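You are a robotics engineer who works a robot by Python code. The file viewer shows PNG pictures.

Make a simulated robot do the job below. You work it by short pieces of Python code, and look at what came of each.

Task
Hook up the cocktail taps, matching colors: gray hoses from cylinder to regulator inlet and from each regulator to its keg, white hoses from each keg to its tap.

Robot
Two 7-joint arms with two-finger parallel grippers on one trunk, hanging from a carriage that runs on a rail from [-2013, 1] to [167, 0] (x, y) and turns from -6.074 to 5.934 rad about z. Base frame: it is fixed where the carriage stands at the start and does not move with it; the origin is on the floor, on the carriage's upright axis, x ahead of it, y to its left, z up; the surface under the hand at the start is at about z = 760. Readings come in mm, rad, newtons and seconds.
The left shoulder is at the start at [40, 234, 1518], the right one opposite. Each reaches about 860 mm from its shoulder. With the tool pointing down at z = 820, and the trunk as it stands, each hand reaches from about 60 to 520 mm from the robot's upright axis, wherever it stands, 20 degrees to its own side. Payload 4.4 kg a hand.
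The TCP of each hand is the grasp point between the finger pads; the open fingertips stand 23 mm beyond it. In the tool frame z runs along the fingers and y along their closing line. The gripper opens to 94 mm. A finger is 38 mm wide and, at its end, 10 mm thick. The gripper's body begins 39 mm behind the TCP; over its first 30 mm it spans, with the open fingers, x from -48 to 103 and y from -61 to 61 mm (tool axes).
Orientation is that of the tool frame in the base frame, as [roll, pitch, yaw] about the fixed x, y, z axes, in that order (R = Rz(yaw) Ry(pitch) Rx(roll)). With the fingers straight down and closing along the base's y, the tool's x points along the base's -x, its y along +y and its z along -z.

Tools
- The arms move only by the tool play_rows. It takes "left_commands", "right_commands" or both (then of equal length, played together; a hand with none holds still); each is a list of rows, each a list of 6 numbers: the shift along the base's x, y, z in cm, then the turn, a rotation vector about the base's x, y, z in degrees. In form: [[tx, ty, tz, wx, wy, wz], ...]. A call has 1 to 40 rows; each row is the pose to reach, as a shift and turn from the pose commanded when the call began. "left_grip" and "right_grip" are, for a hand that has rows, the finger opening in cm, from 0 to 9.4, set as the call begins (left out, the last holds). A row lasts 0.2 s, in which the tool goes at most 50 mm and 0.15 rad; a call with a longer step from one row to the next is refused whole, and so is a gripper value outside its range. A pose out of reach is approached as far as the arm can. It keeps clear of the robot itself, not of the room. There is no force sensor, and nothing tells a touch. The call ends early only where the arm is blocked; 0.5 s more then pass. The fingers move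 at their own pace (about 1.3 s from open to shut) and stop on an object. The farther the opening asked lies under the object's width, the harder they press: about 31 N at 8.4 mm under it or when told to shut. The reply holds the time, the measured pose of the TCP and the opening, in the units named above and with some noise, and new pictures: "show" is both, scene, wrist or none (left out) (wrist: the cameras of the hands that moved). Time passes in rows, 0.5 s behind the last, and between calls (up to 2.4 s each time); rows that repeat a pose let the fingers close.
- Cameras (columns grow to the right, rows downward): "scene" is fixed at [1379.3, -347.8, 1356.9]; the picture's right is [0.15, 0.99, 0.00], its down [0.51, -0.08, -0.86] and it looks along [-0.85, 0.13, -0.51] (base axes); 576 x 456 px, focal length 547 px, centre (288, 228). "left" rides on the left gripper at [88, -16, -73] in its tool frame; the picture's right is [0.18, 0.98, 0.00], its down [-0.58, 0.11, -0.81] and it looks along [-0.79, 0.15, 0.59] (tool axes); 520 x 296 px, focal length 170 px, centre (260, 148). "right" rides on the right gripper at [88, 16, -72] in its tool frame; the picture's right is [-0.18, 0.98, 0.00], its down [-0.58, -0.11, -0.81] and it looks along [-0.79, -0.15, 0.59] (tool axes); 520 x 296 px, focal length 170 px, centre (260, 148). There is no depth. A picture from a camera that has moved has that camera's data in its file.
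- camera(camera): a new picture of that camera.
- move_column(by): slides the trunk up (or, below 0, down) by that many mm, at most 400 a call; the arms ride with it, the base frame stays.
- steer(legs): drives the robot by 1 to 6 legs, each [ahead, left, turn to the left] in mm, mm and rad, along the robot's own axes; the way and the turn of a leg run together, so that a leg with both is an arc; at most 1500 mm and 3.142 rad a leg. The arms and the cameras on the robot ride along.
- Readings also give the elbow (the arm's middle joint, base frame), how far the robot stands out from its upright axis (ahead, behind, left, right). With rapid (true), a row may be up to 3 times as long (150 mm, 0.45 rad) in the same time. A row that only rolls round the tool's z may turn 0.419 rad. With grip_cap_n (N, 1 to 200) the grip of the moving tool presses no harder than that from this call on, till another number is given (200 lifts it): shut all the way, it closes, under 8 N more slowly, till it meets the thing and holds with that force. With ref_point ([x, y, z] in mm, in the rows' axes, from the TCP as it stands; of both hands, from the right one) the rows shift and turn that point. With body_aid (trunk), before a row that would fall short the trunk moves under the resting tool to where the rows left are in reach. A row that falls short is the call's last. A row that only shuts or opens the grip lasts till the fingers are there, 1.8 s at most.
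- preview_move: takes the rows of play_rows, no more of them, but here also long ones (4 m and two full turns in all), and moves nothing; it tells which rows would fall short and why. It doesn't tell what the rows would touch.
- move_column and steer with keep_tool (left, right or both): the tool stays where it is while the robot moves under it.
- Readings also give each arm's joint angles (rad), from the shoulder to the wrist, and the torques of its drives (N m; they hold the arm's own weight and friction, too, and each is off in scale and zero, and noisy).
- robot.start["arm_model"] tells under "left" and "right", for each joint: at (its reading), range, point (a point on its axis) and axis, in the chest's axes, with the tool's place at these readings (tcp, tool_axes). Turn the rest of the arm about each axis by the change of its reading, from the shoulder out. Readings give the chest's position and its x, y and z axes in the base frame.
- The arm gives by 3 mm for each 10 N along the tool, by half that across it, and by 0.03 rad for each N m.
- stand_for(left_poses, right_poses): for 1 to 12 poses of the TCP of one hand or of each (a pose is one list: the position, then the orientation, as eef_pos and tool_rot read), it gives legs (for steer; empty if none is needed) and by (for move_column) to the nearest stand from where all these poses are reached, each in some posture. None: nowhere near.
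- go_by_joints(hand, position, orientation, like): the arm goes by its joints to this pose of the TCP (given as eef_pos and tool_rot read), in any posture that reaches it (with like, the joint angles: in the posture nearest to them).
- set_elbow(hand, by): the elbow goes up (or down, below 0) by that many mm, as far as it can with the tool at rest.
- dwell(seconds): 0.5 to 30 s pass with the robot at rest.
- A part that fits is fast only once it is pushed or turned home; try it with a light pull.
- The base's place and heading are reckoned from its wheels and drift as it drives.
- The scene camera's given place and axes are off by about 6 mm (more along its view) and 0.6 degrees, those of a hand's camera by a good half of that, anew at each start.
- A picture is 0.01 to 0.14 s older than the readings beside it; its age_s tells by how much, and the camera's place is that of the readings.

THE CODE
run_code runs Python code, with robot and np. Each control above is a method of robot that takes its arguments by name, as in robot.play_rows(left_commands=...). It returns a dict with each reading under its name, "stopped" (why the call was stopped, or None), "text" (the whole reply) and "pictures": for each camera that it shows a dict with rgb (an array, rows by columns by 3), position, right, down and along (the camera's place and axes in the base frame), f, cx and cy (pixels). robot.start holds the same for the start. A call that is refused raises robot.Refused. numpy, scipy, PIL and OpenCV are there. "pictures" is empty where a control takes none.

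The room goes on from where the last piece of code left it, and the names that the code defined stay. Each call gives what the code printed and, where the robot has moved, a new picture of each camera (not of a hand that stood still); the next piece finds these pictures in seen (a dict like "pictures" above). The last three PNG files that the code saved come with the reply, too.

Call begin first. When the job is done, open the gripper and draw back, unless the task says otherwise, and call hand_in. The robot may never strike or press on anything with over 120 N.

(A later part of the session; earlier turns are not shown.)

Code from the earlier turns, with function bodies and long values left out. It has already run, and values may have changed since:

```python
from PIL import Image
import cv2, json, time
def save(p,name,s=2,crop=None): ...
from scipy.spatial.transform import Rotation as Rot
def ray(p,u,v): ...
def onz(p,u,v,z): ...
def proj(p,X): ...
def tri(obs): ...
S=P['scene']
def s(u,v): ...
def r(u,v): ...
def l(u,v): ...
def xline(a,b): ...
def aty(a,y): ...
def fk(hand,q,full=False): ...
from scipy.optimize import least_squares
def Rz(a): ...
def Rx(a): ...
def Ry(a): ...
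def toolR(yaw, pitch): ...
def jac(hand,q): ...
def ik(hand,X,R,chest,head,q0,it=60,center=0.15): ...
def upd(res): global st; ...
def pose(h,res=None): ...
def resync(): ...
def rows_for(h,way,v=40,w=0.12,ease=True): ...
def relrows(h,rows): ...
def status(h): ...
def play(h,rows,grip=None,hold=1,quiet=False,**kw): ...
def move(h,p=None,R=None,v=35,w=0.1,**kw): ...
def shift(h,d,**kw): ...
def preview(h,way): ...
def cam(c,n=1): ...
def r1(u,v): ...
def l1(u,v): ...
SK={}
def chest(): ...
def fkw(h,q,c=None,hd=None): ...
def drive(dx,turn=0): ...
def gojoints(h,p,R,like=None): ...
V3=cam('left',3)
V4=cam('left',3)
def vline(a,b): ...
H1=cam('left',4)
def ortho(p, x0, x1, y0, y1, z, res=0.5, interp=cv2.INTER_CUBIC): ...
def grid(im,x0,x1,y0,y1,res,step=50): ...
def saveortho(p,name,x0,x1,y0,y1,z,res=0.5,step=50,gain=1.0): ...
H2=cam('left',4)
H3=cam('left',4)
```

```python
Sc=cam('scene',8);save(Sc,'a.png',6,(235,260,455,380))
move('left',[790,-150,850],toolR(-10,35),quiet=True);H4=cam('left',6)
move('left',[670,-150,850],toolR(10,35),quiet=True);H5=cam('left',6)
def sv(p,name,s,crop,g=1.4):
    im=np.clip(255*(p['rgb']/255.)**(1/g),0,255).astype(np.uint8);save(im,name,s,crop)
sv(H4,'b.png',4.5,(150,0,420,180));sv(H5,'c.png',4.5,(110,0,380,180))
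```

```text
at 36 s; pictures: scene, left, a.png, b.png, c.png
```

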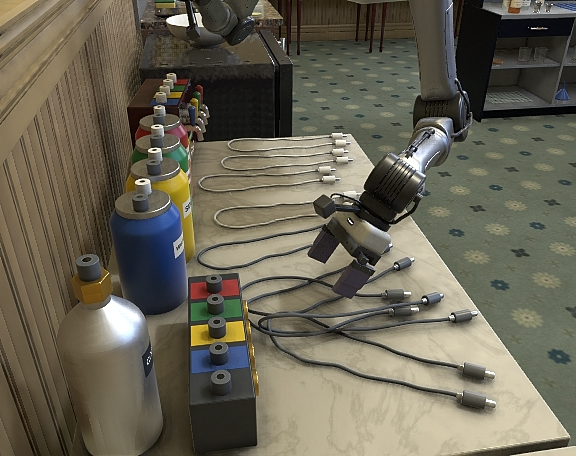

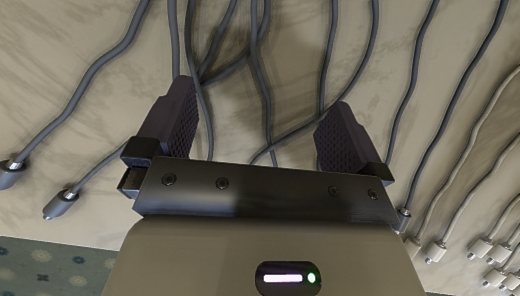

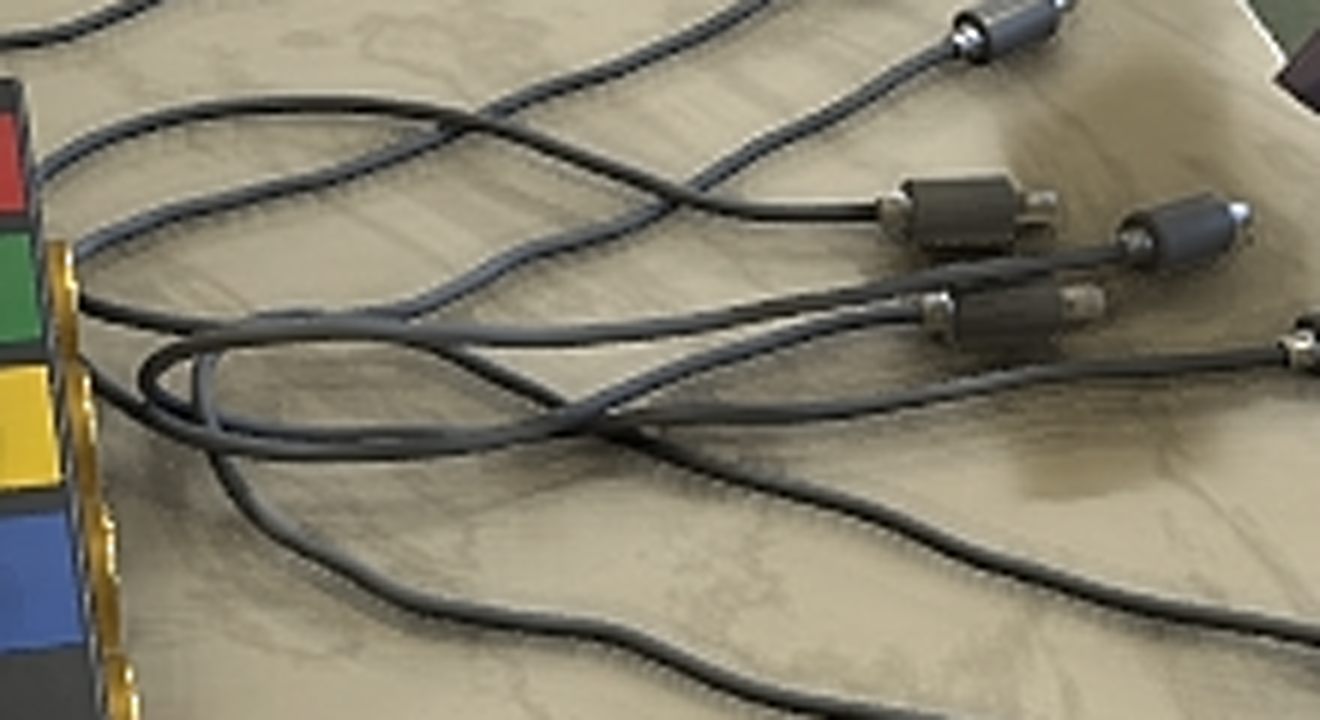

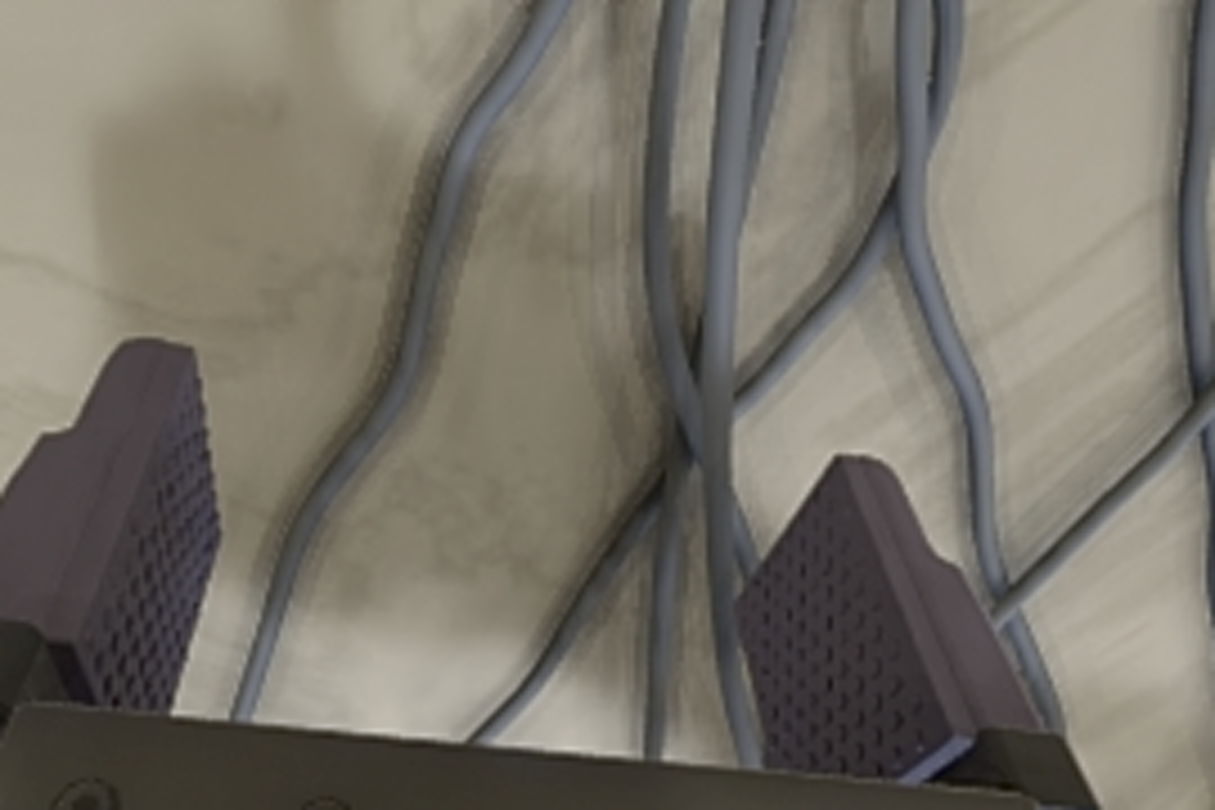

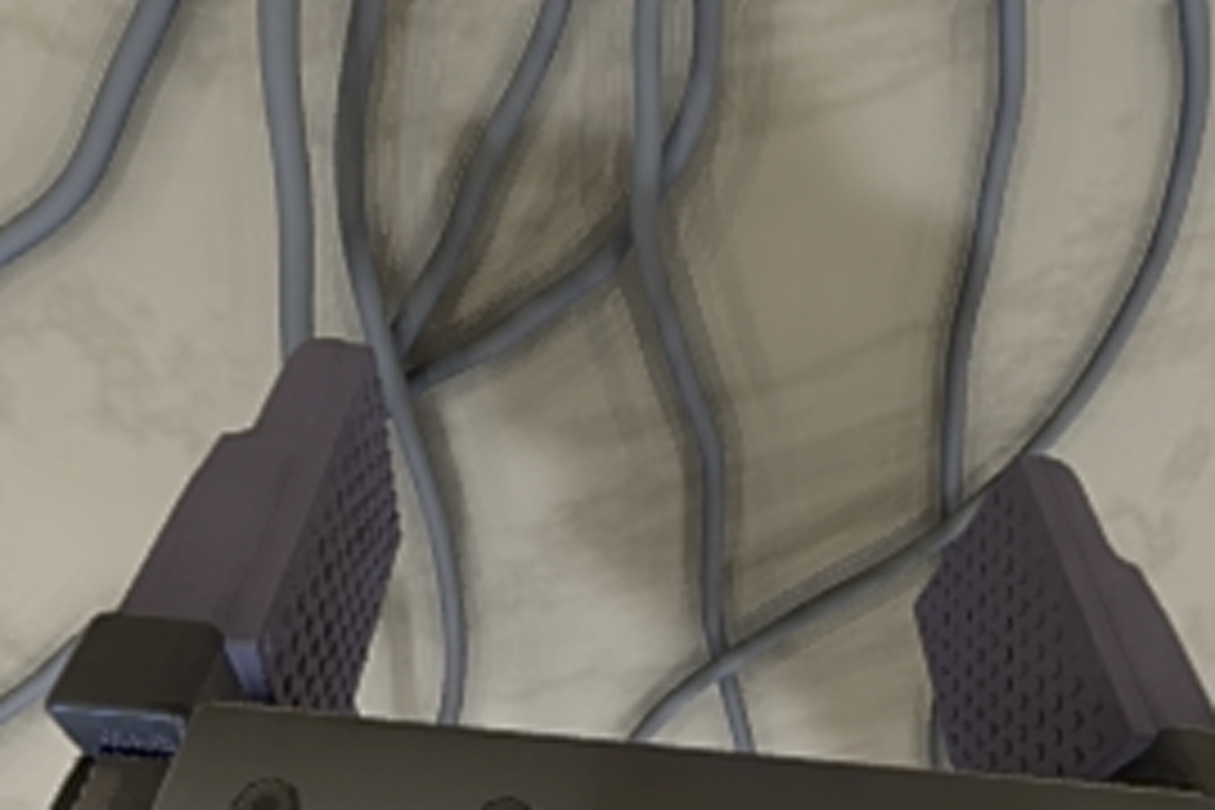

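```python
CAL=[]
move('left',[720,-150,960],toolR(0,60),quiet=True)
for p,yaw,pit in [([720,-290,950],0,60),([800,-300,940],0,75),([860,-280,950],10,75),([820,-250,990],20,85),([760,-330,1000],-10,50),([720,-270,920],10,90),([800,-270,920],-15,70)]:
    move('left',p,toolR(yaw,pit),hold=3);CAL.append(cam('left',4))
M=np.vstack([np.hstack([c['rgb'][:200] for c in CAL[i:i+2]]) for i in (0,2,4)])
save(M,'a.png',1.5)
```

```text
left at [ 722.4 -289.   947.9] err [ 2.4  1.  -2.1] rot err [-0.05  0.22 -0.1 ] grip 94.1 q [-0.065, 0.143, 0.625, 1.789, 0.986, -1.154, 2.176] elb [468.4, 53.0, 978.9] chest z 1349.3
left at [ 801.8 -296.2  938.7] err [ 1.8  3.8 -1.3] rot err [-0.06  0.07 -0.15] grip 94.1 q [0.066, 0.234, 0.737, 1.428, 1.368, -1.093, 1.785] elb [516.2, 18.6, 989.1] chest z 1349.3
left at [ 862.4 -277.4  947.8] err [ 2.4  2.6 -2.2] rot err [-0.09  0.17 -0.28] grip 94.1 q [0.106, 0.286, 0.801, 1.353, 1.333, -1.004, 1.824] elb [539.1, 13.5, 998.8] chest z 1349.3
left at [ 822.5 -248.5  987. ] err [ 2.5  1.5 -3. ] rot err [ 0.1   0.14 -0.27] grip 94.1 q [0.021, 0.096, 0.892, 1.651, 1.353, -0.881, 1.869] elb [465.7, 26.1, 980.6] chest z 1349.3
left at [ 762.4 -328.8 1000.4] err [2.4 1.2 0.4] rot err [ 0.16  0.03 -0.17] grip 94.1 q [0.105, 0.386, 0.492, 1.681, 0.972, -1.375, 2.292] elb [564.9, 19.0, 1011.4] chest z 1349.3
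left at [ 723.5 -269.2  920.6] err [3.5 0.8 0.6] rot err [ 0.17  0.14 -0.13] grip 94.1 q [-0.051, -0.051, 0.819, 1.578, 1.616, -0.951, 1.494] elb [405.6, 30.9, 975.2] chest z 1349.3
left at [ 803.  -269.1  917.9] err [ 3.   0.9 -2.1] rot err [ 0.08  0.15 -0.03] grip 94.1 q [0.028, 0.398, 0.637, 1.281, 1.51, -1.269, 1.663] elb [565.8, 46.7, 1010.1] chest z 1349.3
at 50 s; pictures: scene, left, a.png
```

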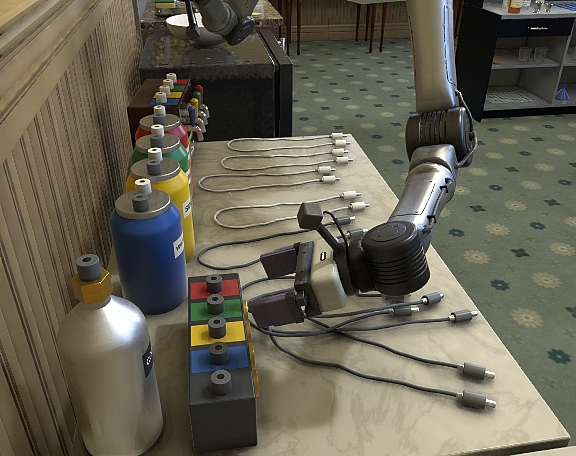

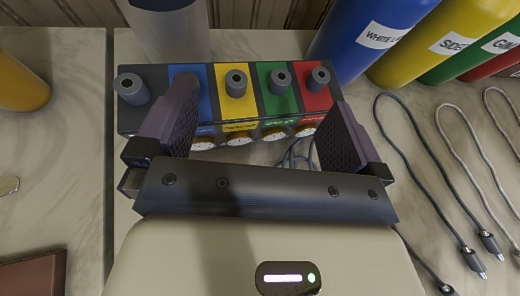

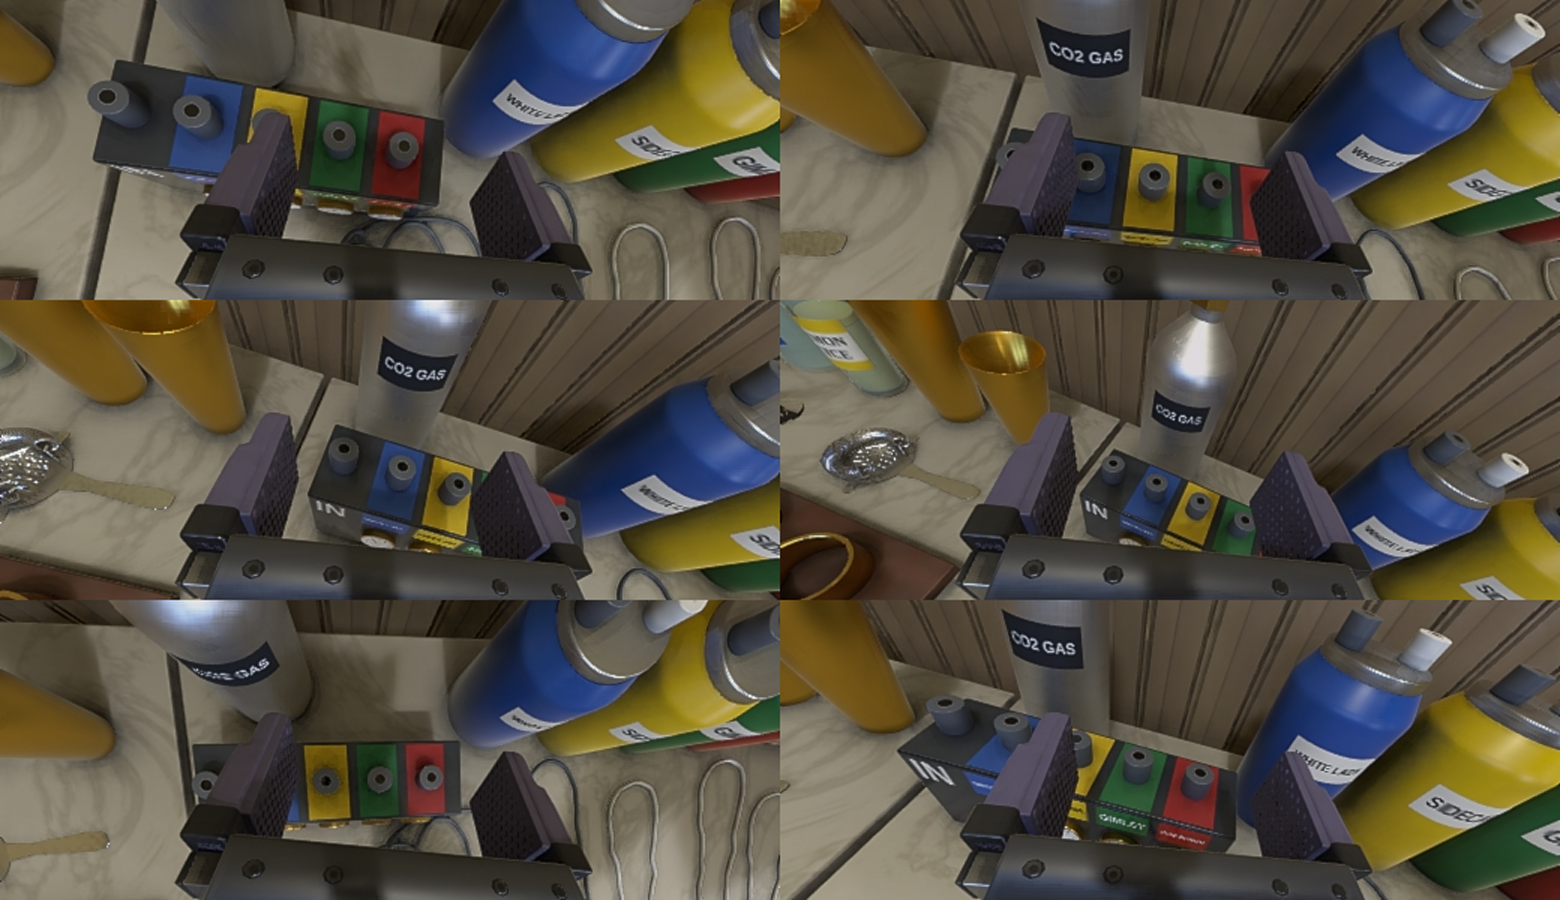

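```python
from scipy import ndimage as ndi
SK.update(rR=np.array([697.5,-350.5,868]),rG=np.array([747.5,-350.7,868]),rY=np.array([797.5,-351,868]),rB=np.array([847.5,-351.2,868]),rI=np.array([897.5,-351.4,868]),cyl=np.array([871.,-482,1026]))
def hole(p,X,sr=8,res=0.2):
    h=sr+12
    im=ortho(p,X[0]-h,X[0]+h,X[1]-h,X[1]+h,X[2],res);g=im.astype(np.float32).mean(2)
    k=int(8.5/res);yy,xx=np.mgrid[-k:k+1,-k:k+1]*res;rr=np.hypot(xx,yy)
    T=np.clip((rr-4.3)/1.6+0.5,0,1).astype(np.float32);Mk=(rr<=8.3).astype(np.float32)
    C=cv2.matchTemplate(g,T,cv2.TM_CCOEFF_NORMED,mask=Mk);C=np.nan_to_num(C,nan=0,posinf=0,neginf=0)
    n=C.shape[0];cy,cx=np.mgrid[:n,:n];C[np.hypot(cx-(n-1)/2,cy-(n-1)/2)*res>sr]=-1
    i,j=np.unravel_index(C.argmax(),C.shape)
    di=dj=0
    if 0<i<n-1 and 0<j<n-1:
        dj=0.5*(C[i,j-1]-C[i,j+1])/(C[i,j-1]-2*C[i,j]+C[i,j+1]);di=0.5*(C[i-1,j]-C[i+1,j])/(C[i-1,j]-2*C[i,j]+C[i+1,j])
    Y=np.array([X[0]-h+(j+dj+k+0.5)*res,X[1]+h-(i+di+k+0.5)*res,X[2]])
    im=im.copy();cv2.circle(im,(j+k,i+k),2,(255,0,0),-1);cv2.circle(im,(j+k,i+k),int(11/res),(0,255,0),1)
    return Y,proj(p,Y),float(C[i,j]),im
names=['rR','rG','rY','rB','rI'];OBS=[];ims=[]
for ci,c_ in enumerate(CAL):
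    row=[]
    for n in names:
        Y,uv,sc,im=hole(c_,SK[n]);row.append(im);OBS.append((ci,n,uv,sc))
        print(ci,n,Y-SK[n],round(sc,2),end=' | ')
    print();ims.append(np.hstack(row))
save(np.vstack(ims),'a.png',0.8)
```

```text
0 rR [ 5.4 -5.6  0. ] 0.91 | 0 rG [ 5.8 -5.2  0. ] 0.77 | 0 rY [-6.26  1.62  0.  ] 0.5 | 0 rB [-7.6 -2.   0. ] 0.42 | 0 rI [-5.4 -5.6  0. ] 0.16 | 
1 rR [-5.48  0.55  0.  ] 0.23 | 1 rG [ 3.29 -5.18  0.  ] 0.95 | 1 rY [ 4.84 -5.21  0.  ] 0.98 | 1 rB [ 6. -5.  0.] 0.91 | 1 rI [-1.5  -7.25  0.  ] 0.42 | 
2 rR [ 1.49 -7.48  0.  ] 0.97 | 2 rG [-6.8 -3.8  0. ] 0.38 | 2 rY [ 3.4 -7.   0. ] 0.88 | 2 rB [ 4.2 -6.6  0. ] 0.65 | 2 rI [ 5. -6.  0.] 0.37 | 
3 rR [1.47 4.92 0.  ] 0.29 | 3 rG [ 5. -6.  0.] 0.97 | 3 rY [ 5.6 -5.4  0. ] 0.87 | 3 rB [ 6. -5.  0.] 0.58 | 3 rI [-7.6  2.   0. ] 0.34 | 
4 rR [ 5.29 -2.83  0.  ] 0.98 | 4 rG [ 6.11 -3.17  0.  ] 0.96 | 4 rY [ 6.53 -3.07  0.  ] 0.95 | 4 rB [ 6.2 -4.8  0. ] 0.34 | 4 rI [ 7.4 -2.6  0. ] 0.69 | 
5 rR [ 4.8 -6.2  0. ] 0.83 | 5 rG [ 5.6 -5.4  0. ] 0.42 | 5 rY [-3.43  2.71  0.  ] 0.48 | 5 rB [-3.95 -3.97  0.  ] 0.61 | 5 rI [-6.2 -4.8  0. ] 0.36 | 
6 rR [ 0.29 -6.46  0.  ] 0.98 | 6 rG [ 1.85 -6.68  0.  ] 0.97 | 6 rY [ 3.67 -6.8   0.  ] 0.96 | 6 rB [-5.8  5.2  0. ] 0.37 | 6 rI [ 5.4 -5.6  0. ] 0.45 |
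at 50 s; pictures: a.png
```

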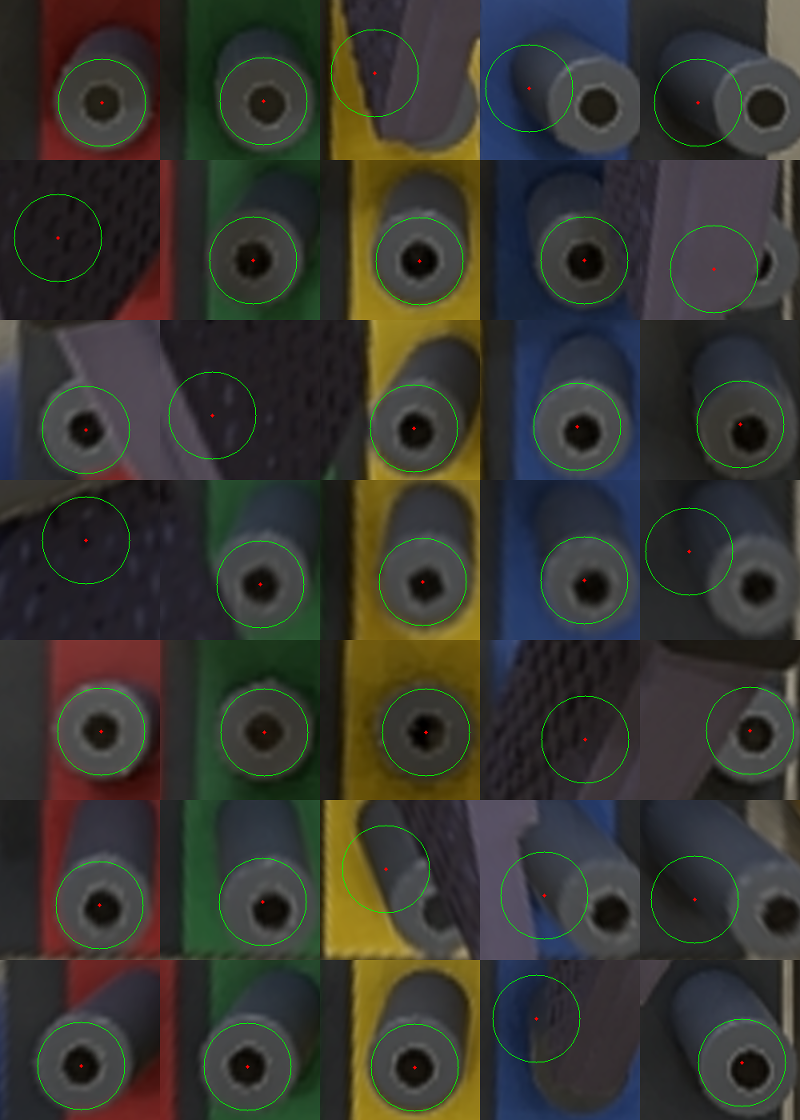

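```python
MOUNT={'left':np.zeros(6),'right':np.zeros(6),'scene':np.zeros(6)}
def fix(p,m=None):
    p=p.get('raw',p)
    m=MOUNT[p['name']] if m is None else m
    C=np.array([p['right'],p['down'],p['along']]).T
    U,_,Vt=np.linalg.svd(C);C=U@Vt
    q=dict(p);q['raw']=p;q['position']=p['position']+C@m[:3]
    C2=C@Rot.from_rotvec(np.radians(m[3:6])).as_matrix()
    q['right'],q['down'],q['along']=C2.T
    return q
for n in names: SK[n]=SK[n]+[5,-3.5,5]
OBS=[]
for ci,c_ in enumerate(CAL):
    for n in names:
        Y,uv,sc,im=hole(c_,SK[n],6)
        if sc>0.93: OBS.append((c_,n,uv))
print(len(OBS))
def BA(OBS,names,prior=(4,0.5),cams=('left',),verbose=True):
    def res(x):
        ms={c:x[6*i:6*i+6] for i,c in enumerate(cams)};Xs=x[6*len(cams):].reshape(-1,3);out=[]
        for p,n,uv in OBS:
            out+=list((proj(fix(p,ms.get(p['name'])),Xs[names.index(n)])-uv)/0.25)
        for c in cams: out+=list(ms[c][:3]/prior[0])+list(ms[c][3:]/prior[1])
        return np.array(out)
    x0=np.r_[np.concatenate([MOUNT[c] for c in cams]),np.concatenate([SK[n] for n in names])]
    so=least_squares(res,x0,loss='soft_l1');x=so.x
    sd=np.sqrt(np.diag(np.linalg.inv(so.jac.T@so.jac)))
    e=res(x)[:2*len(OBS)].reshape(-1,2)*0.25
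    print('rms px',np.sqrt((e**2).mean()),'max',np.abs(e).max())
    for i,c in enumerate(cams): print(c,x[6*i:6*i+6],'sd',sd[6*i:6*i+6])
    for i,n in enumerate(names): print(n,x[6*len(cams)+3*i:][:3],'sd',sd[6*len(cams)+3*i:][:3])
    return x,e
x,e=BA(OBS,names);print(e.T)
```

```text
25
rms px 0.3156067833891242 max 0.9222884323235689
left [-6.11  5.68  5.52  0.12  0.76  0.5 ] sd [1.39 1.23 0.72 0.27 0.13 0.15]
rR [ 706.36 -347.34  868.82] sd [1.29 0.64 1.01]
rG [ 755.26 -348.4   867.89] sd [1.21 0.54 0.92]
rY [ 805.18 -348.43  869.15] sd [1.23 0.58 0.88]
rB [ 854.54 -351.32  866.84] sd [1.19 0.54 0.77]
rI [ 904.35 -352.32  866.46] sd [1.18 0.58 0.85]
[[-0.14 -0.03 -0.04 -0.03 -0.23 -0.05  0.01  0.17  0.02  0.09 -0.07 -0.14  0.03  0.14  0.21  0.74  0.24 -0.04  0.02  0.02 -0.04 -0.1   0.04  0.02 -0.17]
 [ 0.89  0.1  -0.01 -0.26 -0.43 -0.92  0.41  0.59  0.28  0.42 -0.12 -0.33 -0.1   0.01 -0.19 -0.33 -0.05 -0.84 -0.15  0.07  0.35  0.2   0.37  0.15 -0.35]]
at 50 s; pictures: none, as the robot has not moved
```

```python
c_=CAL[6];p0,R0=c_['tcp']
print('cam in tool',R0.T@(c_['position']-p0),R0.T@c_['right'],R0.T@c_['along'])
tips=np.array([[sx*19,sy*47,23] for sy in(-1,1) for sx in (1,-1)],float)
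for m in [np.zeros(6),x[:6]]:
    print(proj(fix(c_,m),p0+tips@R0.T)*3, R0.T@(fix(c_,m)['position']-p0))
def res2(x,use):
    Xs=x[10:].reshape(-1,3);out=[]
    for p,n,uv in OBS:
        q=fix(p,x[:6]);w=(proj(q,Xs[names.index(n)])-[260,148])/q['f']
        w=w*(1+x[7]*use[1]*(w@w))*q['f']*(1+x[6]*use[0])+[260,148]+x[8:10]*use[2]
        out+=list((w-uv)/0.25)
    return np.array(out+list(x[:3]/4)+list(x[3:6]/0.5)+list(x[6:8]/0.1)+list(x[8:10]/5))
for use in [(1,0,0),(0,1,0),(1,1,0),(1,1,1)]:
    so=least_squares(res2,np.r_[np.zeros(10),np.concatenate([SK[n] for n in names])],args=(use,))
    print(use,np.sqrt((so.fun[:50]**2).mean())*.25,so.x[:6],so.x[6:8]*100,so.x[8:10]);print(so.x[10:])
sv(CAL[6],'a.png',5,(110,50,410,230))
```

```text
cam in tool [ 89.29 -15.98 -71.4 ] [ 0.18  0.98 -0.  ] [-0.79  0.15  0.59]
[[571.53 259.3 ]
 [591.29 382.33]
 [986.37 323.39]
 [921.56 422.2 ]] [ 89.29 -15.98 -71.4 ]
[[ 581.46  222.38]
 [ 598.83  359.86]
 [1013.57  292.46]
 [ 940.49  401.23]] [ 80.49 -20.55 -72.7 ]
(1, 0, 0) 0.2910249097702536 [-7.08  5.58  3.22  0.21  0.86  0.5 ] [ 1.45 -0.  ] [-0. -0.]
[ 706.82 -347.91  868.19  755.98 -348.91  867.81  805.74 -348.95  868.82  855.07 -351.52  866.63  904.88 -352.75  866.32]
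(0, 1, 0) 0.29525436532159743 [-7.16  5.74  6.38  0.16  0.8   0.5 ] [-0.   -0.22] [-0.  0.]
[ 707.04 -347.59  867.9   756.2  -348.63  867.38  805.99 -348.57  868.54  855.25 -351.18  866.31  904.97 -352.25  866.21]
(1, 1, 0) 0.2884461905029527 [-7.37  5.48  3.54  0.21  0.91  0.51] [ 1.42 -0.19] [-0.  0.]
[ 706.93 -347.95  868.22  756.07 -348.98  867.75  805.81 -349.04  868.72  855.14 -351.59  866.58  904.9  -352.74  866.43]
(1, 1, 1) 0.198746324751996 [-10.53   6.77   3.72  -1.05   0.1    0.54] [0.93 0.1 ] [-3.34  5.43]
[ 708.81 -349.    866.73  758.07 -349.66  867.04  807.72 -350.11  867.57  857.28 -351.65  866.82  906.97 -352.71  866.95]
at 50 s; pictures: a.png
```

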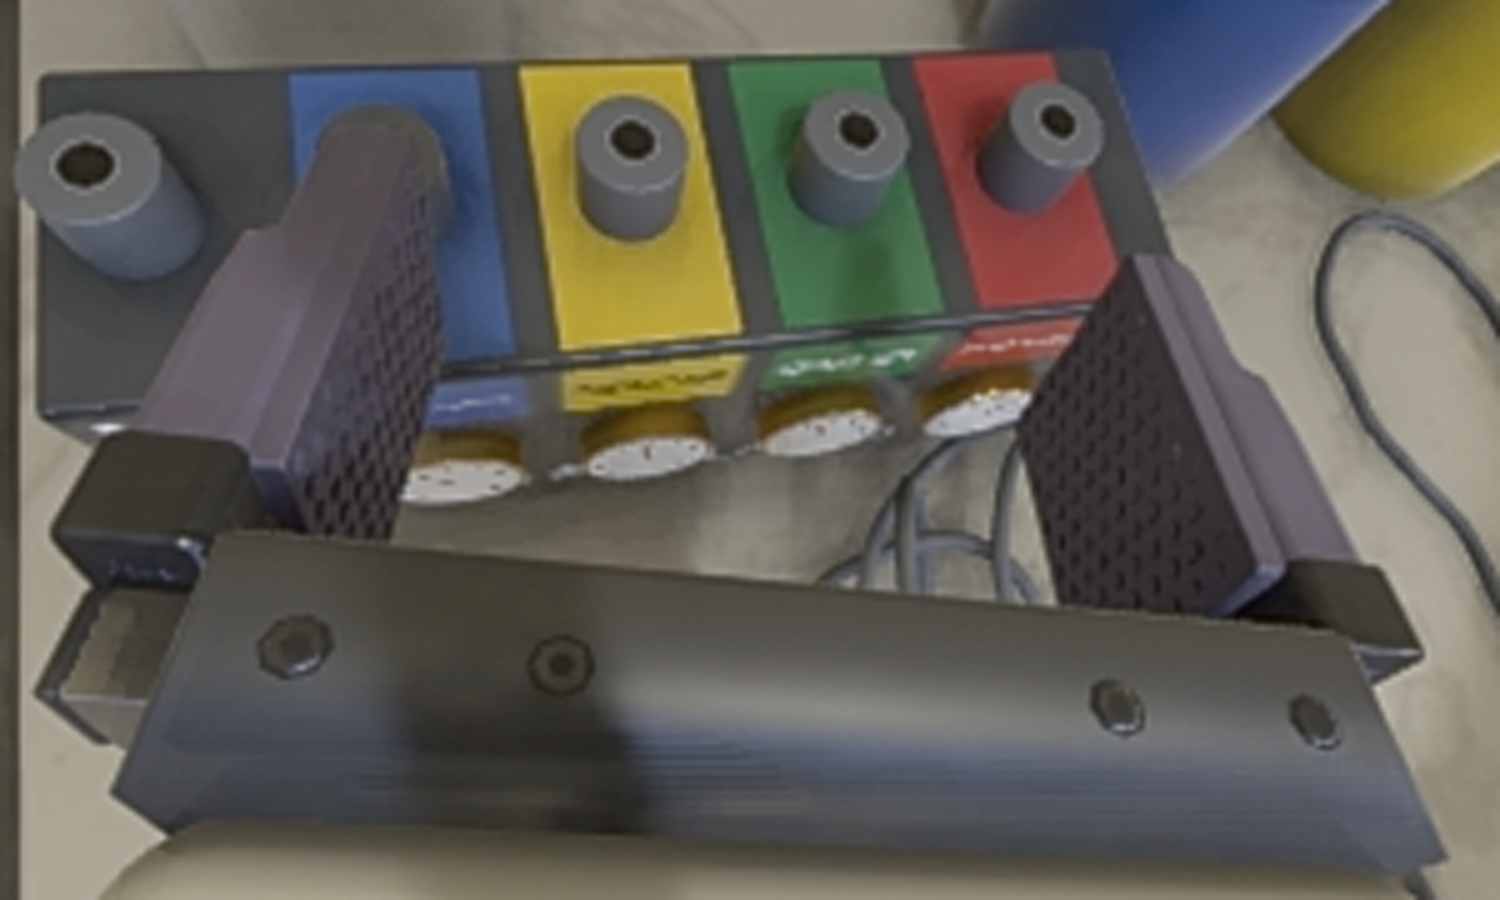

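```python
MOUNT['left']=x[:6].copy()
for i,n in enumerate(names): SK[n]=x[6+3*i:9+3*i].copy()
move('left',[800,-280,1000],toolR(0,70),quiet=True)
for p,yaw,pit in [([840,-340,1090],0,75),([872,-410,1085],0,75),([850,-430,1090],20,60),([880,-420,1110],-10,55),([760,-380,1100],0,60),([620,-380,1080],0,75),([600,-380,1030],0,75),([560,-400,1040],20,55),([620,-390,1050],-20,55),([520,-370,1030],0,75),([480,-360,1060],-10,60)]:
    move('left',p,toolR(yaw,pit),hold=4);CAL.append(cam('left',4))
M=np.vstack([np.hstack([c_['rgb'][:180] for c_ in CAL[i:i+3]]) for i in (6,9,12,15)])
save(M,'a.png',1)
```

```text
left at [ 838.5 -339.3 1088.8] err [-1.5  0.7 -1.2] rot err [-0.   -0.08  0.01] grip 94.1 q [0.187, 0.428, 0.623, 1.59, 1.258, -1.122, 2.21] elb [591.2, -0.5, 1024.8] chest z 1349.0
left at [ 872.9 -409.7 1084.5] err [ 0.9  0.3 -0.5] rot err [ 0.11 -0.08  0.07] grip 94.1 q [0.401, 0.461, 0.515, 1.307, 1.229, -1.063, 2.108] elb [618.6, -60.9, 1055.5] chest z 1349.0
left at [ 851.9 -430.4 1090.4] err [ 1.9 -0.4  0.4] rot err [-0.03  0.28 -0.03] grip 94.1 q [0.429, 0.361, 0.431, 1.522, 0.557, -1.096, 2.714] elb [587.0, -87.8, 1045.8] chest z 1349.1
left at [ 880.6 -419.5 1109.5] err [ 0.6  0.5 -0.5] rot err [ 0.13 -0.24  0.04] grip 94.1 q [0.583, 0.585, 0.367, 1.192, 1.042, -1.386, 2.204] elb [661.7, -86.2, 1110.5] chest z 1349.1
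left at [ 761.1 -382.  1100.1] err [ 1.1 -2.   0.1] rot err [ 0.3  -0.19 -0.03] grip 94.1 q [0.243, 0.365, 0.459, 1.812, 0.862, -1.316, 2.562] elb [573.5, -28.0, 1018.5] chest z 1349.1
left at [ 621.3 -380.6 1078.4] err [ 1.3 -0.6 -1.6] rot err [ 0.29 -0.01  0.02] grip 94.1 q [0.028, 0.045, 0.387, 2.091, 0.801, -1.047, 2.489] elb [438.2, 4.2, 977.8] chest z 1349.1
left at [ 600.5 -380.7 1029.7] err [ 0.5 -0.7 -0.3] rot err [ 0.29 -0.01  0.02] grip 94.1 q [-0.047, -0.007, 0.356, 2.019, 0.836, -0.923, 2.365] elb [409.0, 24.6, 972.1] chest z 1349.1
left at [ 561.2 -398.8 1039.6] err [ 1.2  1.2 -0.4] rot err [0.12 0.17 0.1 ] grip 94.1 q [0.052, -0.192, 0.201, 2.142, 0.003, -1.215, 2.896] elb [353.7, -33.4, 981.9] chest z 1349.5
left at [ 621.5 -390.  1049.8] err [ 1.5  0.  -0.2] rot err [ 0.16 -0.22  0.21] grip 94.1 q [0.176, 0.138, 0.375, 1.941, 0.834, -1.52, 2.358] elb [488.4, -38.1, 989.4] chest z 1348.9
left at [ 520.2 -370.9 1028.2] err [ 0.2 -0.9 -1.8] rot err [ 0.06 -0.2   0.05] grip 94.1 q [-0.145, -0.204, 0.281, 2.145, 0.7, -0.915, 2.316] elb [328.2, 33.9, 980.6] chest z 1349.5
left at [ 480.5 -362.1 1059.2] err [ 0.5 -2.1 -0.8] rot err [-0.15  0.1   0.18] grip 94.1 q [-0.073, -0.178, 0.197, 2.3, 0.492, -1.363, 2.499] elb [341.8, 9.8, 978.3] chest z 1349.5
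at 72 s; pictures: scene, left, a.png
```

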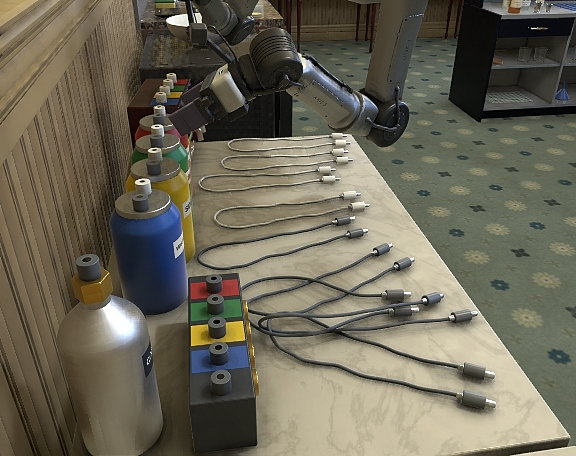

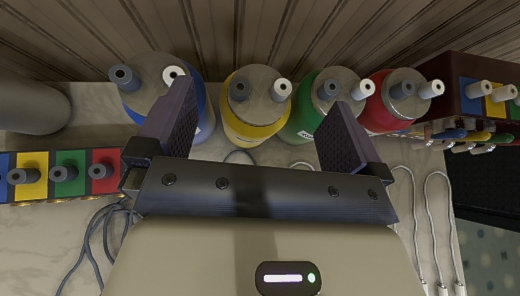

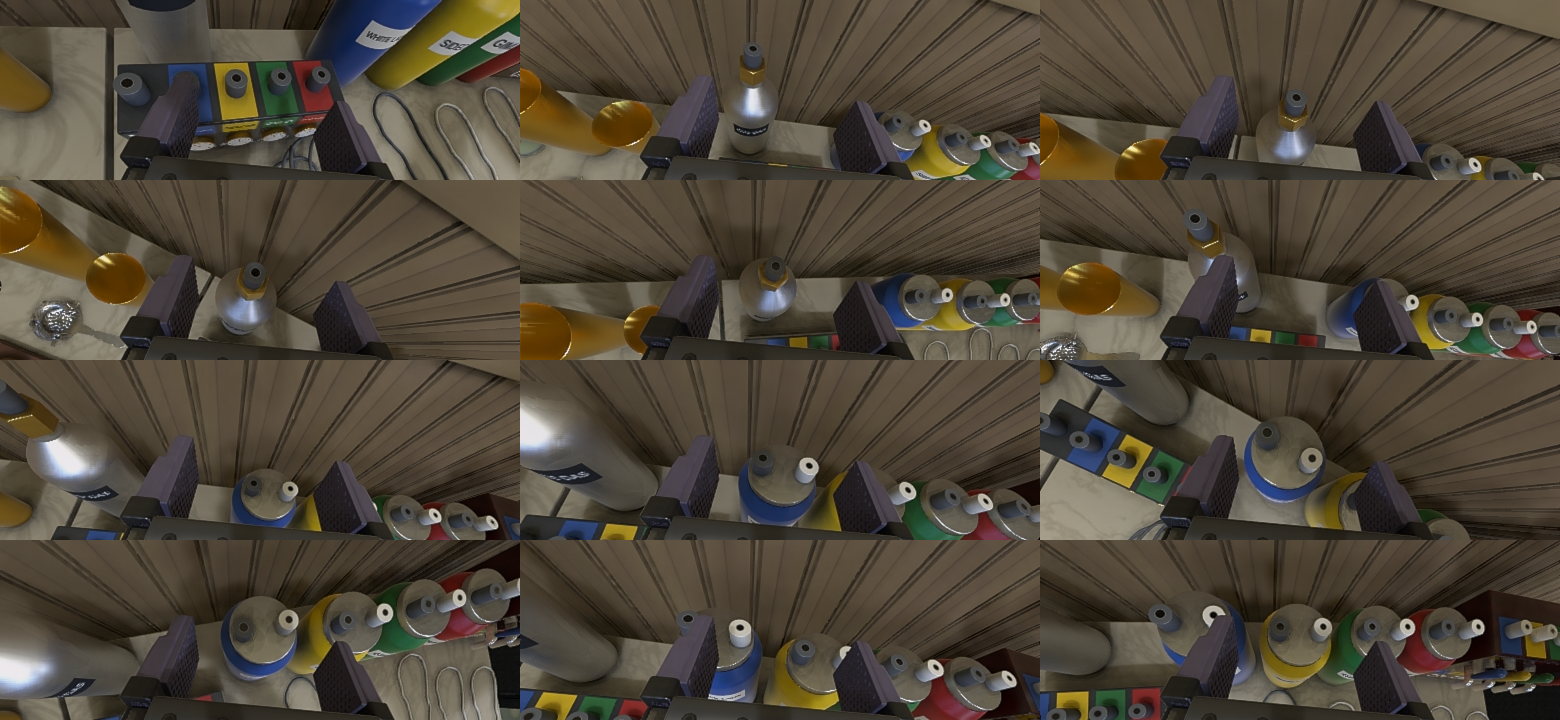

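```python
move('left',[620,-280,1060],toolR(0,60),quiet=True)
names=['rR','rG','rY','rB','rI','cyl','kBg','kBw','kYg','kYw','kGg','kGw','kRg','kRw']
for n in names[5:]: SK[n]=SK[n]+[7,0,0]
def detect_all(sr,th):
    O=[]
    for ci,c_ in enumerate(CAL):
        for n in names:
            q=fix(c_);uv=proj(q,SK[n])
            if not(8<uv[0]<512 and 8<uv[1]<200) or np.linalg.norm(SK[n]-q['position'])>330 or (SK[n]-q['position'])@q['along']<0: continue
            Y,uv,sc,im=hole(q,SK[n],sr)
            if sc>th: O.append((c_,n,uv))
    return O
OBS=detect_all(9,0.93);print(len(OBS))
x,e=BA(OBS,names,prior=(8,1));MOUNT['left']=x[:6].copy()
for i,n in enumerate(names): SK[n]=x[6+3*i:9+3*i].copy()
OBS=detect_all(3,0.93);print(len(OBS))
for use in [(0,0,0),(1,0,0),(0,1,0),(0,0,1),(1,1,1)]:
    so=least_squares(res2,np.r_[MOUNT['left'],np.zeros(4),np.concatenate([SK[n] for n in names])],args=(use,),loss='soft_l1')
    print(use,np.sqrt((so.fun[:2*len(OBS)]**2).mean())*.25,so.x[:6],so.x[6:8]*100,so.x[8:10])
```

```text
55
Traceback (most recent call last):
  File "code27", line 15, in <module>
    x,e=BA(OBS,names,prior=(8,1));MOUNT['left']=x[:6].copy()
        ~~^^^^^^^^^^^^^^^^^^^^^^^
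  File "code24", line 28, in BA
    sd=np.sqrt(np.diag(np.linalg.inv(so.jac.T@so.jac)))
                       ~~~~~~~~~~~~~^^^^^^^^^^^^^^^^^
numpy.linalg.LinAlgError: Singular matrix
at 73 s; pictures: scene, left
```

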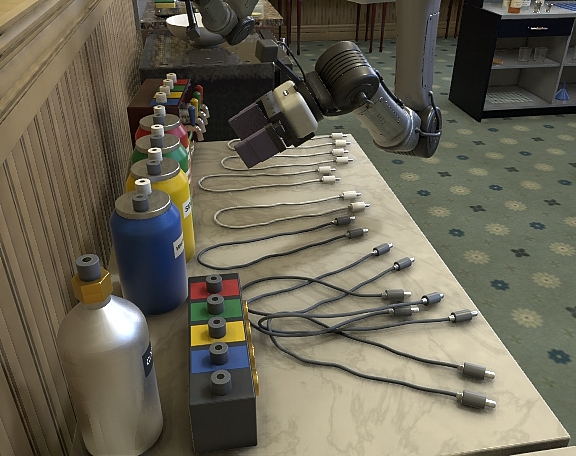

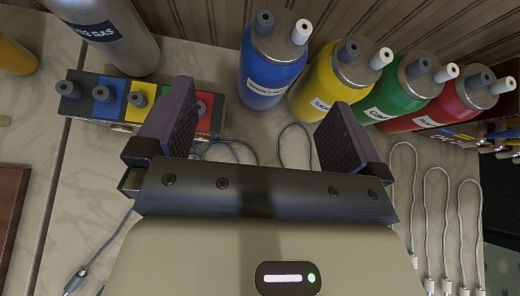

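```python
CAL.append(cam('left',4))
from collections import Counter
allnames=list(names)
for it in range(2):
    names=allnames
    OBS=detect_all(9 if it==0 else 4,0.90);cnt=Counter(o[1] for o in OBS);print(cnt)
    names=[n for n in allnames if cnt[n]>=3];OBS=[o for o in OBS if o[1] in names]
    x,e=BA(OBS,names,prior=(8,1));MOUNT['left']=x[:6].copy()
    for i,n in enumerate(names): SK[n]=x[6+3*i:9+3*i].copy()
for use in [(0,0,0),(1,0,0),(0,1,0),(0,0,1),(1,1,1)]:
    so=least_squares(res2,np.r_[MOUNT['left'],np.zeros(4),np.concatenate([SK[n] for n in names])],args=(use,),loss='soft_l1')
    print(use,np.sqrt((so.fun[:2*len(OBS)]**2).mean())*.25,so.x[:6],so.x[6:8]*100,so.x[8:10])
for ci,c_ in enumerate(CAL):
    print(ci,[(o[1],tuple(np.round(e[k],1).tolist())) for k,o in enumerate(OBS) if o[0] is c_])
```

```text
Counter({'kBg': 7, 'rR': 6, 'rG': 6, 'rI': 6, 'rY': 6, 'kBw': 6, 'rB': 5, 'cyl': 5, 'kGg': 4, 'kYg': 4, 'kYw': 3, 'kGw': 3})
rms px 0.4697263364589547 max 1.5047151049855643
left [-2.85  2.58  1.31 -0.31  0.3  -0.04] sd [0.6  0.54 0.53 0.1  0.1  0.05]
rR [ 704.99 -349.99  871.04] sd [0.5  0.44 0.71]
rG [ 754.72 -349.45  871.29] sd [0.49 0.43 0.74]
rY [ 804.16 -350.54  870.46] sd [0.47 0.49 0.75]
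rB [ 854.19 -350.19  871.14] sd [0.53 0.66 0.76]
rI [ 904.1  -351.23  871.4 ] sd [0.63 0.62 0.77]
cyl [ 872.33 -481.69 1028.7 ] sd [0.47 0.49 0.79]
kBg [ 614.8  -449.34  972.55] sd [0.47 0.36 0.66]
kBw [ 561.63 -448.23  972.92] sd [0.49 0.43 0.69]
kYg [ 487.62 -435.12  972.49] sd [0.62 0.59 0.86]
kYw [ 433.59 -435.07  972.14] sd [0.72 0.51 0.84]
kGg [ 367.   -435.2   972.41] sd [1.31 0.66 1.01]
kGw [ 312.41 -435.75  971.13] sd [1.59 0.69 1.19]
Counter({'kBg': 7, 'rR': 6, 'rG': 6, 'rI': 6, 'rY': 6, 'kBw': 6, 'rB': 5, 'cyl': 5, 'kGg': 4, 'kYg': 4, 'kYw': 3, 'kGw': 2})
rms px 0.478686239588569 max 1.5058450872595728
left [-2.74  2.66  1.46 -0.27  0.24 -0.06] sd [0.61 0.55 0.55 0.12 0.1  0.05]
rR [ 705.13 -350.02  870.99] sd [0.52 0.45 0.69]
rG [ 754.82 -349.53  871.17] sd [0.5  0.46 0.74]
rY [ 804.27 -350.53  870.47] sd [0.49 0.49 0.74]
rB [ 854.32 -350.21  871.11] sd [0.56 0.67 0.77]
rI [ 904.2  -351.19  871.47] sd [0.65 0.62 0.77]
cyl [ 872.43 -481.65 1028.69] sd [0.49 0.5  0.8 ]
kBg [ 614.89 -449.37  972.53] sd [0.49 0.36 0.68]
kBw [ 561.73 -448.27  972.86] sd [0.52 0.44 0.71]
kYg [ 487.64 -435.14  972.49] sd [0.66 0.61 0.87]
kYw [ 433.64 -435.23  971.86] sd [0.73 0.54 0.86]
kGg [ 367.23 -435.29  972.28] sd [1.37 0.7  1.01]
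(0, 0, 0) 0.4794515564231675 [-2.67  2.67  1.45 -0.27  0.23 -0.06] [0. 0.] [-0.  0.]
(1, 0, 0) 0.4796971238097412 [-2.95  3.02 -1.46 -0.13  0.27 -0.05] [ 1.5 -0. ] [ 0. -0.]
(0, 1, 0) 0.4798615494669004 [-2.88  2.32  1.71 -0.33  0.27 -0.07] [ 0.  -0.3] [ 0. -0.]
(0, 0, 1) 0.4497404109023102 [-4.53  3.9   1.16 -0.57  0.11 -0.08] [-0.  0.] [-1.7   2.32]
(1, 1, 1) 0.4446456579123311 [-4.53  4.39 -1.57 -0.59  0.2  -0.07] [ 1.31 -0.1 ] [-1.34  2.87]
0 [('rR', (0.1, 0.4)), ('rG', (0.0, 1.2)), ('rB', (0.1, 1.5)), ('rI', (-0.1, 0.8))]
1 [('rG', (-0.4, -0.2)), ('rY', (-0.1, -0.5)), ('rB', (-0.3, -0.2))]
2 [('rR', (-0.3, 0.5)), ('rY', (-0.1, 0.9)), ('rB', (-0.2, 1.2)), ('rI', (-0.1, 0.6))]
3 [('rG', (-0.0, -0.3)), ('rY', (0.2, -0.4)), ('rB', (0.1, -0.2)), ('rI', (0.3, -0.7))]
4 [('rR', (0.5, -0.6)), ('rG', (0.8, 0.0)), ('rY', (0.8, -0.5)), ('rI', (0.8, -0.5))]
5 [('rR', (0.3, -1.2)), ('rG', (0.3, -0.7)), ('rB', (0.3, -0.6)), ('rI', (0.3, -1.2))]
6 [('rR', (-0.4, 0.0)), ('rG', (-0.1, 0.6)), ('rY', (0.0, 0.6)), ('rI', (-0.5, 0.1))]
7 [('cyl', (0.0, 0.8))]
8 [('cyl', (0.2, 0.9))]
9 [('cyl', (-0.2, -0.0))]
10 [('cyl', (0.2, -0.3))]
11 [('cyl', (-0.1, -0.9))]
12 [('kBg', (0.5, 0.0)), ('kBw', (0.6, 0.1))]
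13 [('rY', (-0.2, 0.0)), ('kBg', (0.1, 0.1)), ('kBw', (-0.1, 0.1)), ('kYw', (-0.1, 0.3)), ('kGg', (-0.5, 0.1))]
14 [('kBg', (-0.1, -0.2)), ('kBw', (-0.1, -0.1)), ('kGg', (0.5, 0.1))]
15 [('kBg', (0.0, -1.0)), ('kBw', (0.2, -0.9)), ('kYg', (0.1, -1.1)), ('kYw', (0.2, -1.1))]
16 [('rR', (-0.2, -0.0)), ('kBg', (0.1, 0.1)), ('kBw', (-0.1, 0.0)), ('kYg', (0.2, 0.0)), ('kGg', (0.3, -0.0))]
17 [('kBg', (-0.4, 0.1)), ('kYg', (-0.5, 0.1)), ('kYw', (-0.1, 0.1)), ('kGg', (-0.4, 0.0))]
18 [('kBg', (-0.1, 0.2)), ('kBw', (-0.2, 0.1)), ('kYg', (-0.1, 0.1))]
at 73 s; pictures: none, as the robot has not moved
```

```python
tipuv=np.array([[193.3,76.0],[199.0,119.8],[336.5,100.2],[313.0,135.2]])
def res3(x,wt):
    Xs=x[6:].reshape(-1,3);out=[]
    for p,n,uv in OBS: out+=list((proj(fix(p,x[:6]),Xs[names.index(n)])-uv)/0.9)
    out+=list((proj(fix(CAL[6],x[:6]),p0+tips@R0.T)-tipuv).ravel()*wt)
    return np.array(out+list(x[:3]/6)+list(x[3:6]/0.5))
for wt in [1.0,3]:
    so=least_squares(res3,np.r_[MOUNT['left'],np.concatenate([SK[n] for n in names])],args=(wt,))
    print(np.sqrt((so.fun[:2*len(OBS)]**2).mean())*.9,so.x[:6],so.fun[2*len(OBS):][:8]/wt);print(so.x[6:].reshape(-1,3).T)
    if wt==1.0: xs=so.x.copy()
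MOUNT['left']=xs[:6].copy()
for i,n in enumerate(names): SK[n]=xs[6+3*i:9+3*i].copy()
saveortho(fix(H3),'a.png',620,930,-90,100,771,0.25,20,1.3)
```

```text
0.48773453798034 [-3.83  4.69  3.68  0.01  0.19 -0.04] [ 0.46  0.39  0.65  1.04 -0.63 -0.34 -0.82 -0.  ]
[[ 705.94  755.83  805.24  855.35  905.19  873.15  615.71  562.68  488.74  434.98  368.57]
 [-349.54 -349.12 -350.24 -350.41 -350.65 -480.29 -448.32 -447.15 -433.97 -434.23 -434.35]
 [ 868.34  869.01  868.16  868.67  869.18 1027.46  970.64  971.04  970.67  969.78  970.21]]
0.5198925593003587 [-3.67  4.41  4.39 -0.11  0.12 -0.16] [ 0.07 -0.14  0.38  0.79 -0.02 -0.44 -0.5   0.03]
[[ 706.12  755.96  805.31  855.36  905.14  873.23  615.8   562.76  488.82  435.17  368.95]
 [-349.51 -348.99 -350.05 -350.31 -350.36 -480.19 -448.21 -447.23 -434.14 -434.43 -434.6 ]
 [ 867.74  868.58  867.7   868.01  868.6  1026.69  969.83  970.12  969.61  968.93  969.64]]
at 73 s; pictures: a.png
```

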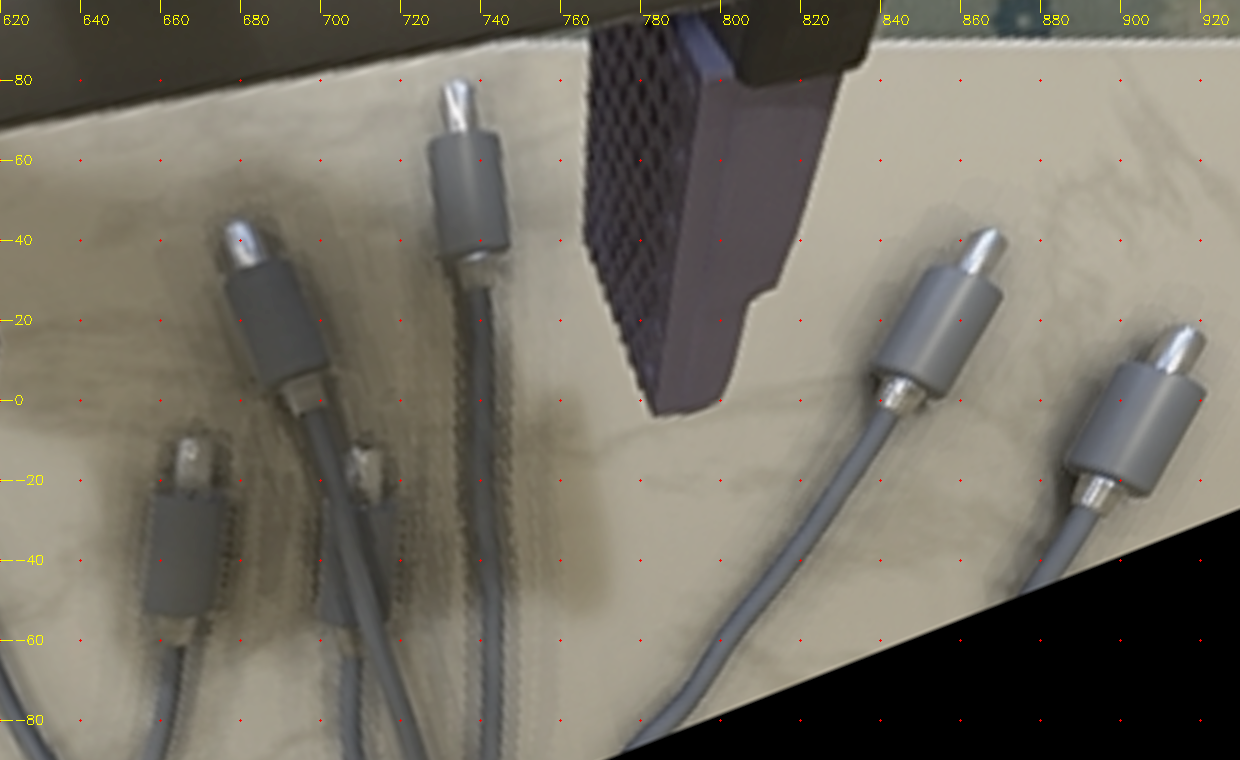

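```python
def camf(c='left',n=3): return fix(cam(c,n))
move('left',[690,-60,950],toolR(15,35),quiet=True)
move('left',[690,10,850],toolR(20,35),hold=3);G1=camf()
move('left',[692,12,825],toolR(20,0),hold=3);G2=camf()
sv(G1,'a.png',5,(140,20,400,180));sv(G2,'b.png',5,(140,20,400,180))
```

```text
left at [692.2   7.8 849.1] err [ 2.2 -2.2 -0.9] rot err [-0.03  0.07 -0.13] grip 94.1 q [-0.545, -0.04, 0.937, 1.918, 0.892, -1.155, 2.194] elb [354.2, 202.7, 1017.0] chest z 1349.8
left at [694.   11.5 823.6] err [ 2.  -0.5 -1.4] rot err [-0.06 -0.18 -0.13] grip 94.1 q [-0.464, 0.122, 0.749, 1.873, 0.394, -1.59, 2.531] elb [419.1, 189.8, 1009.9] chest z 1349.4
at 79 s; pictures: scene, left, a.png, b.png
```

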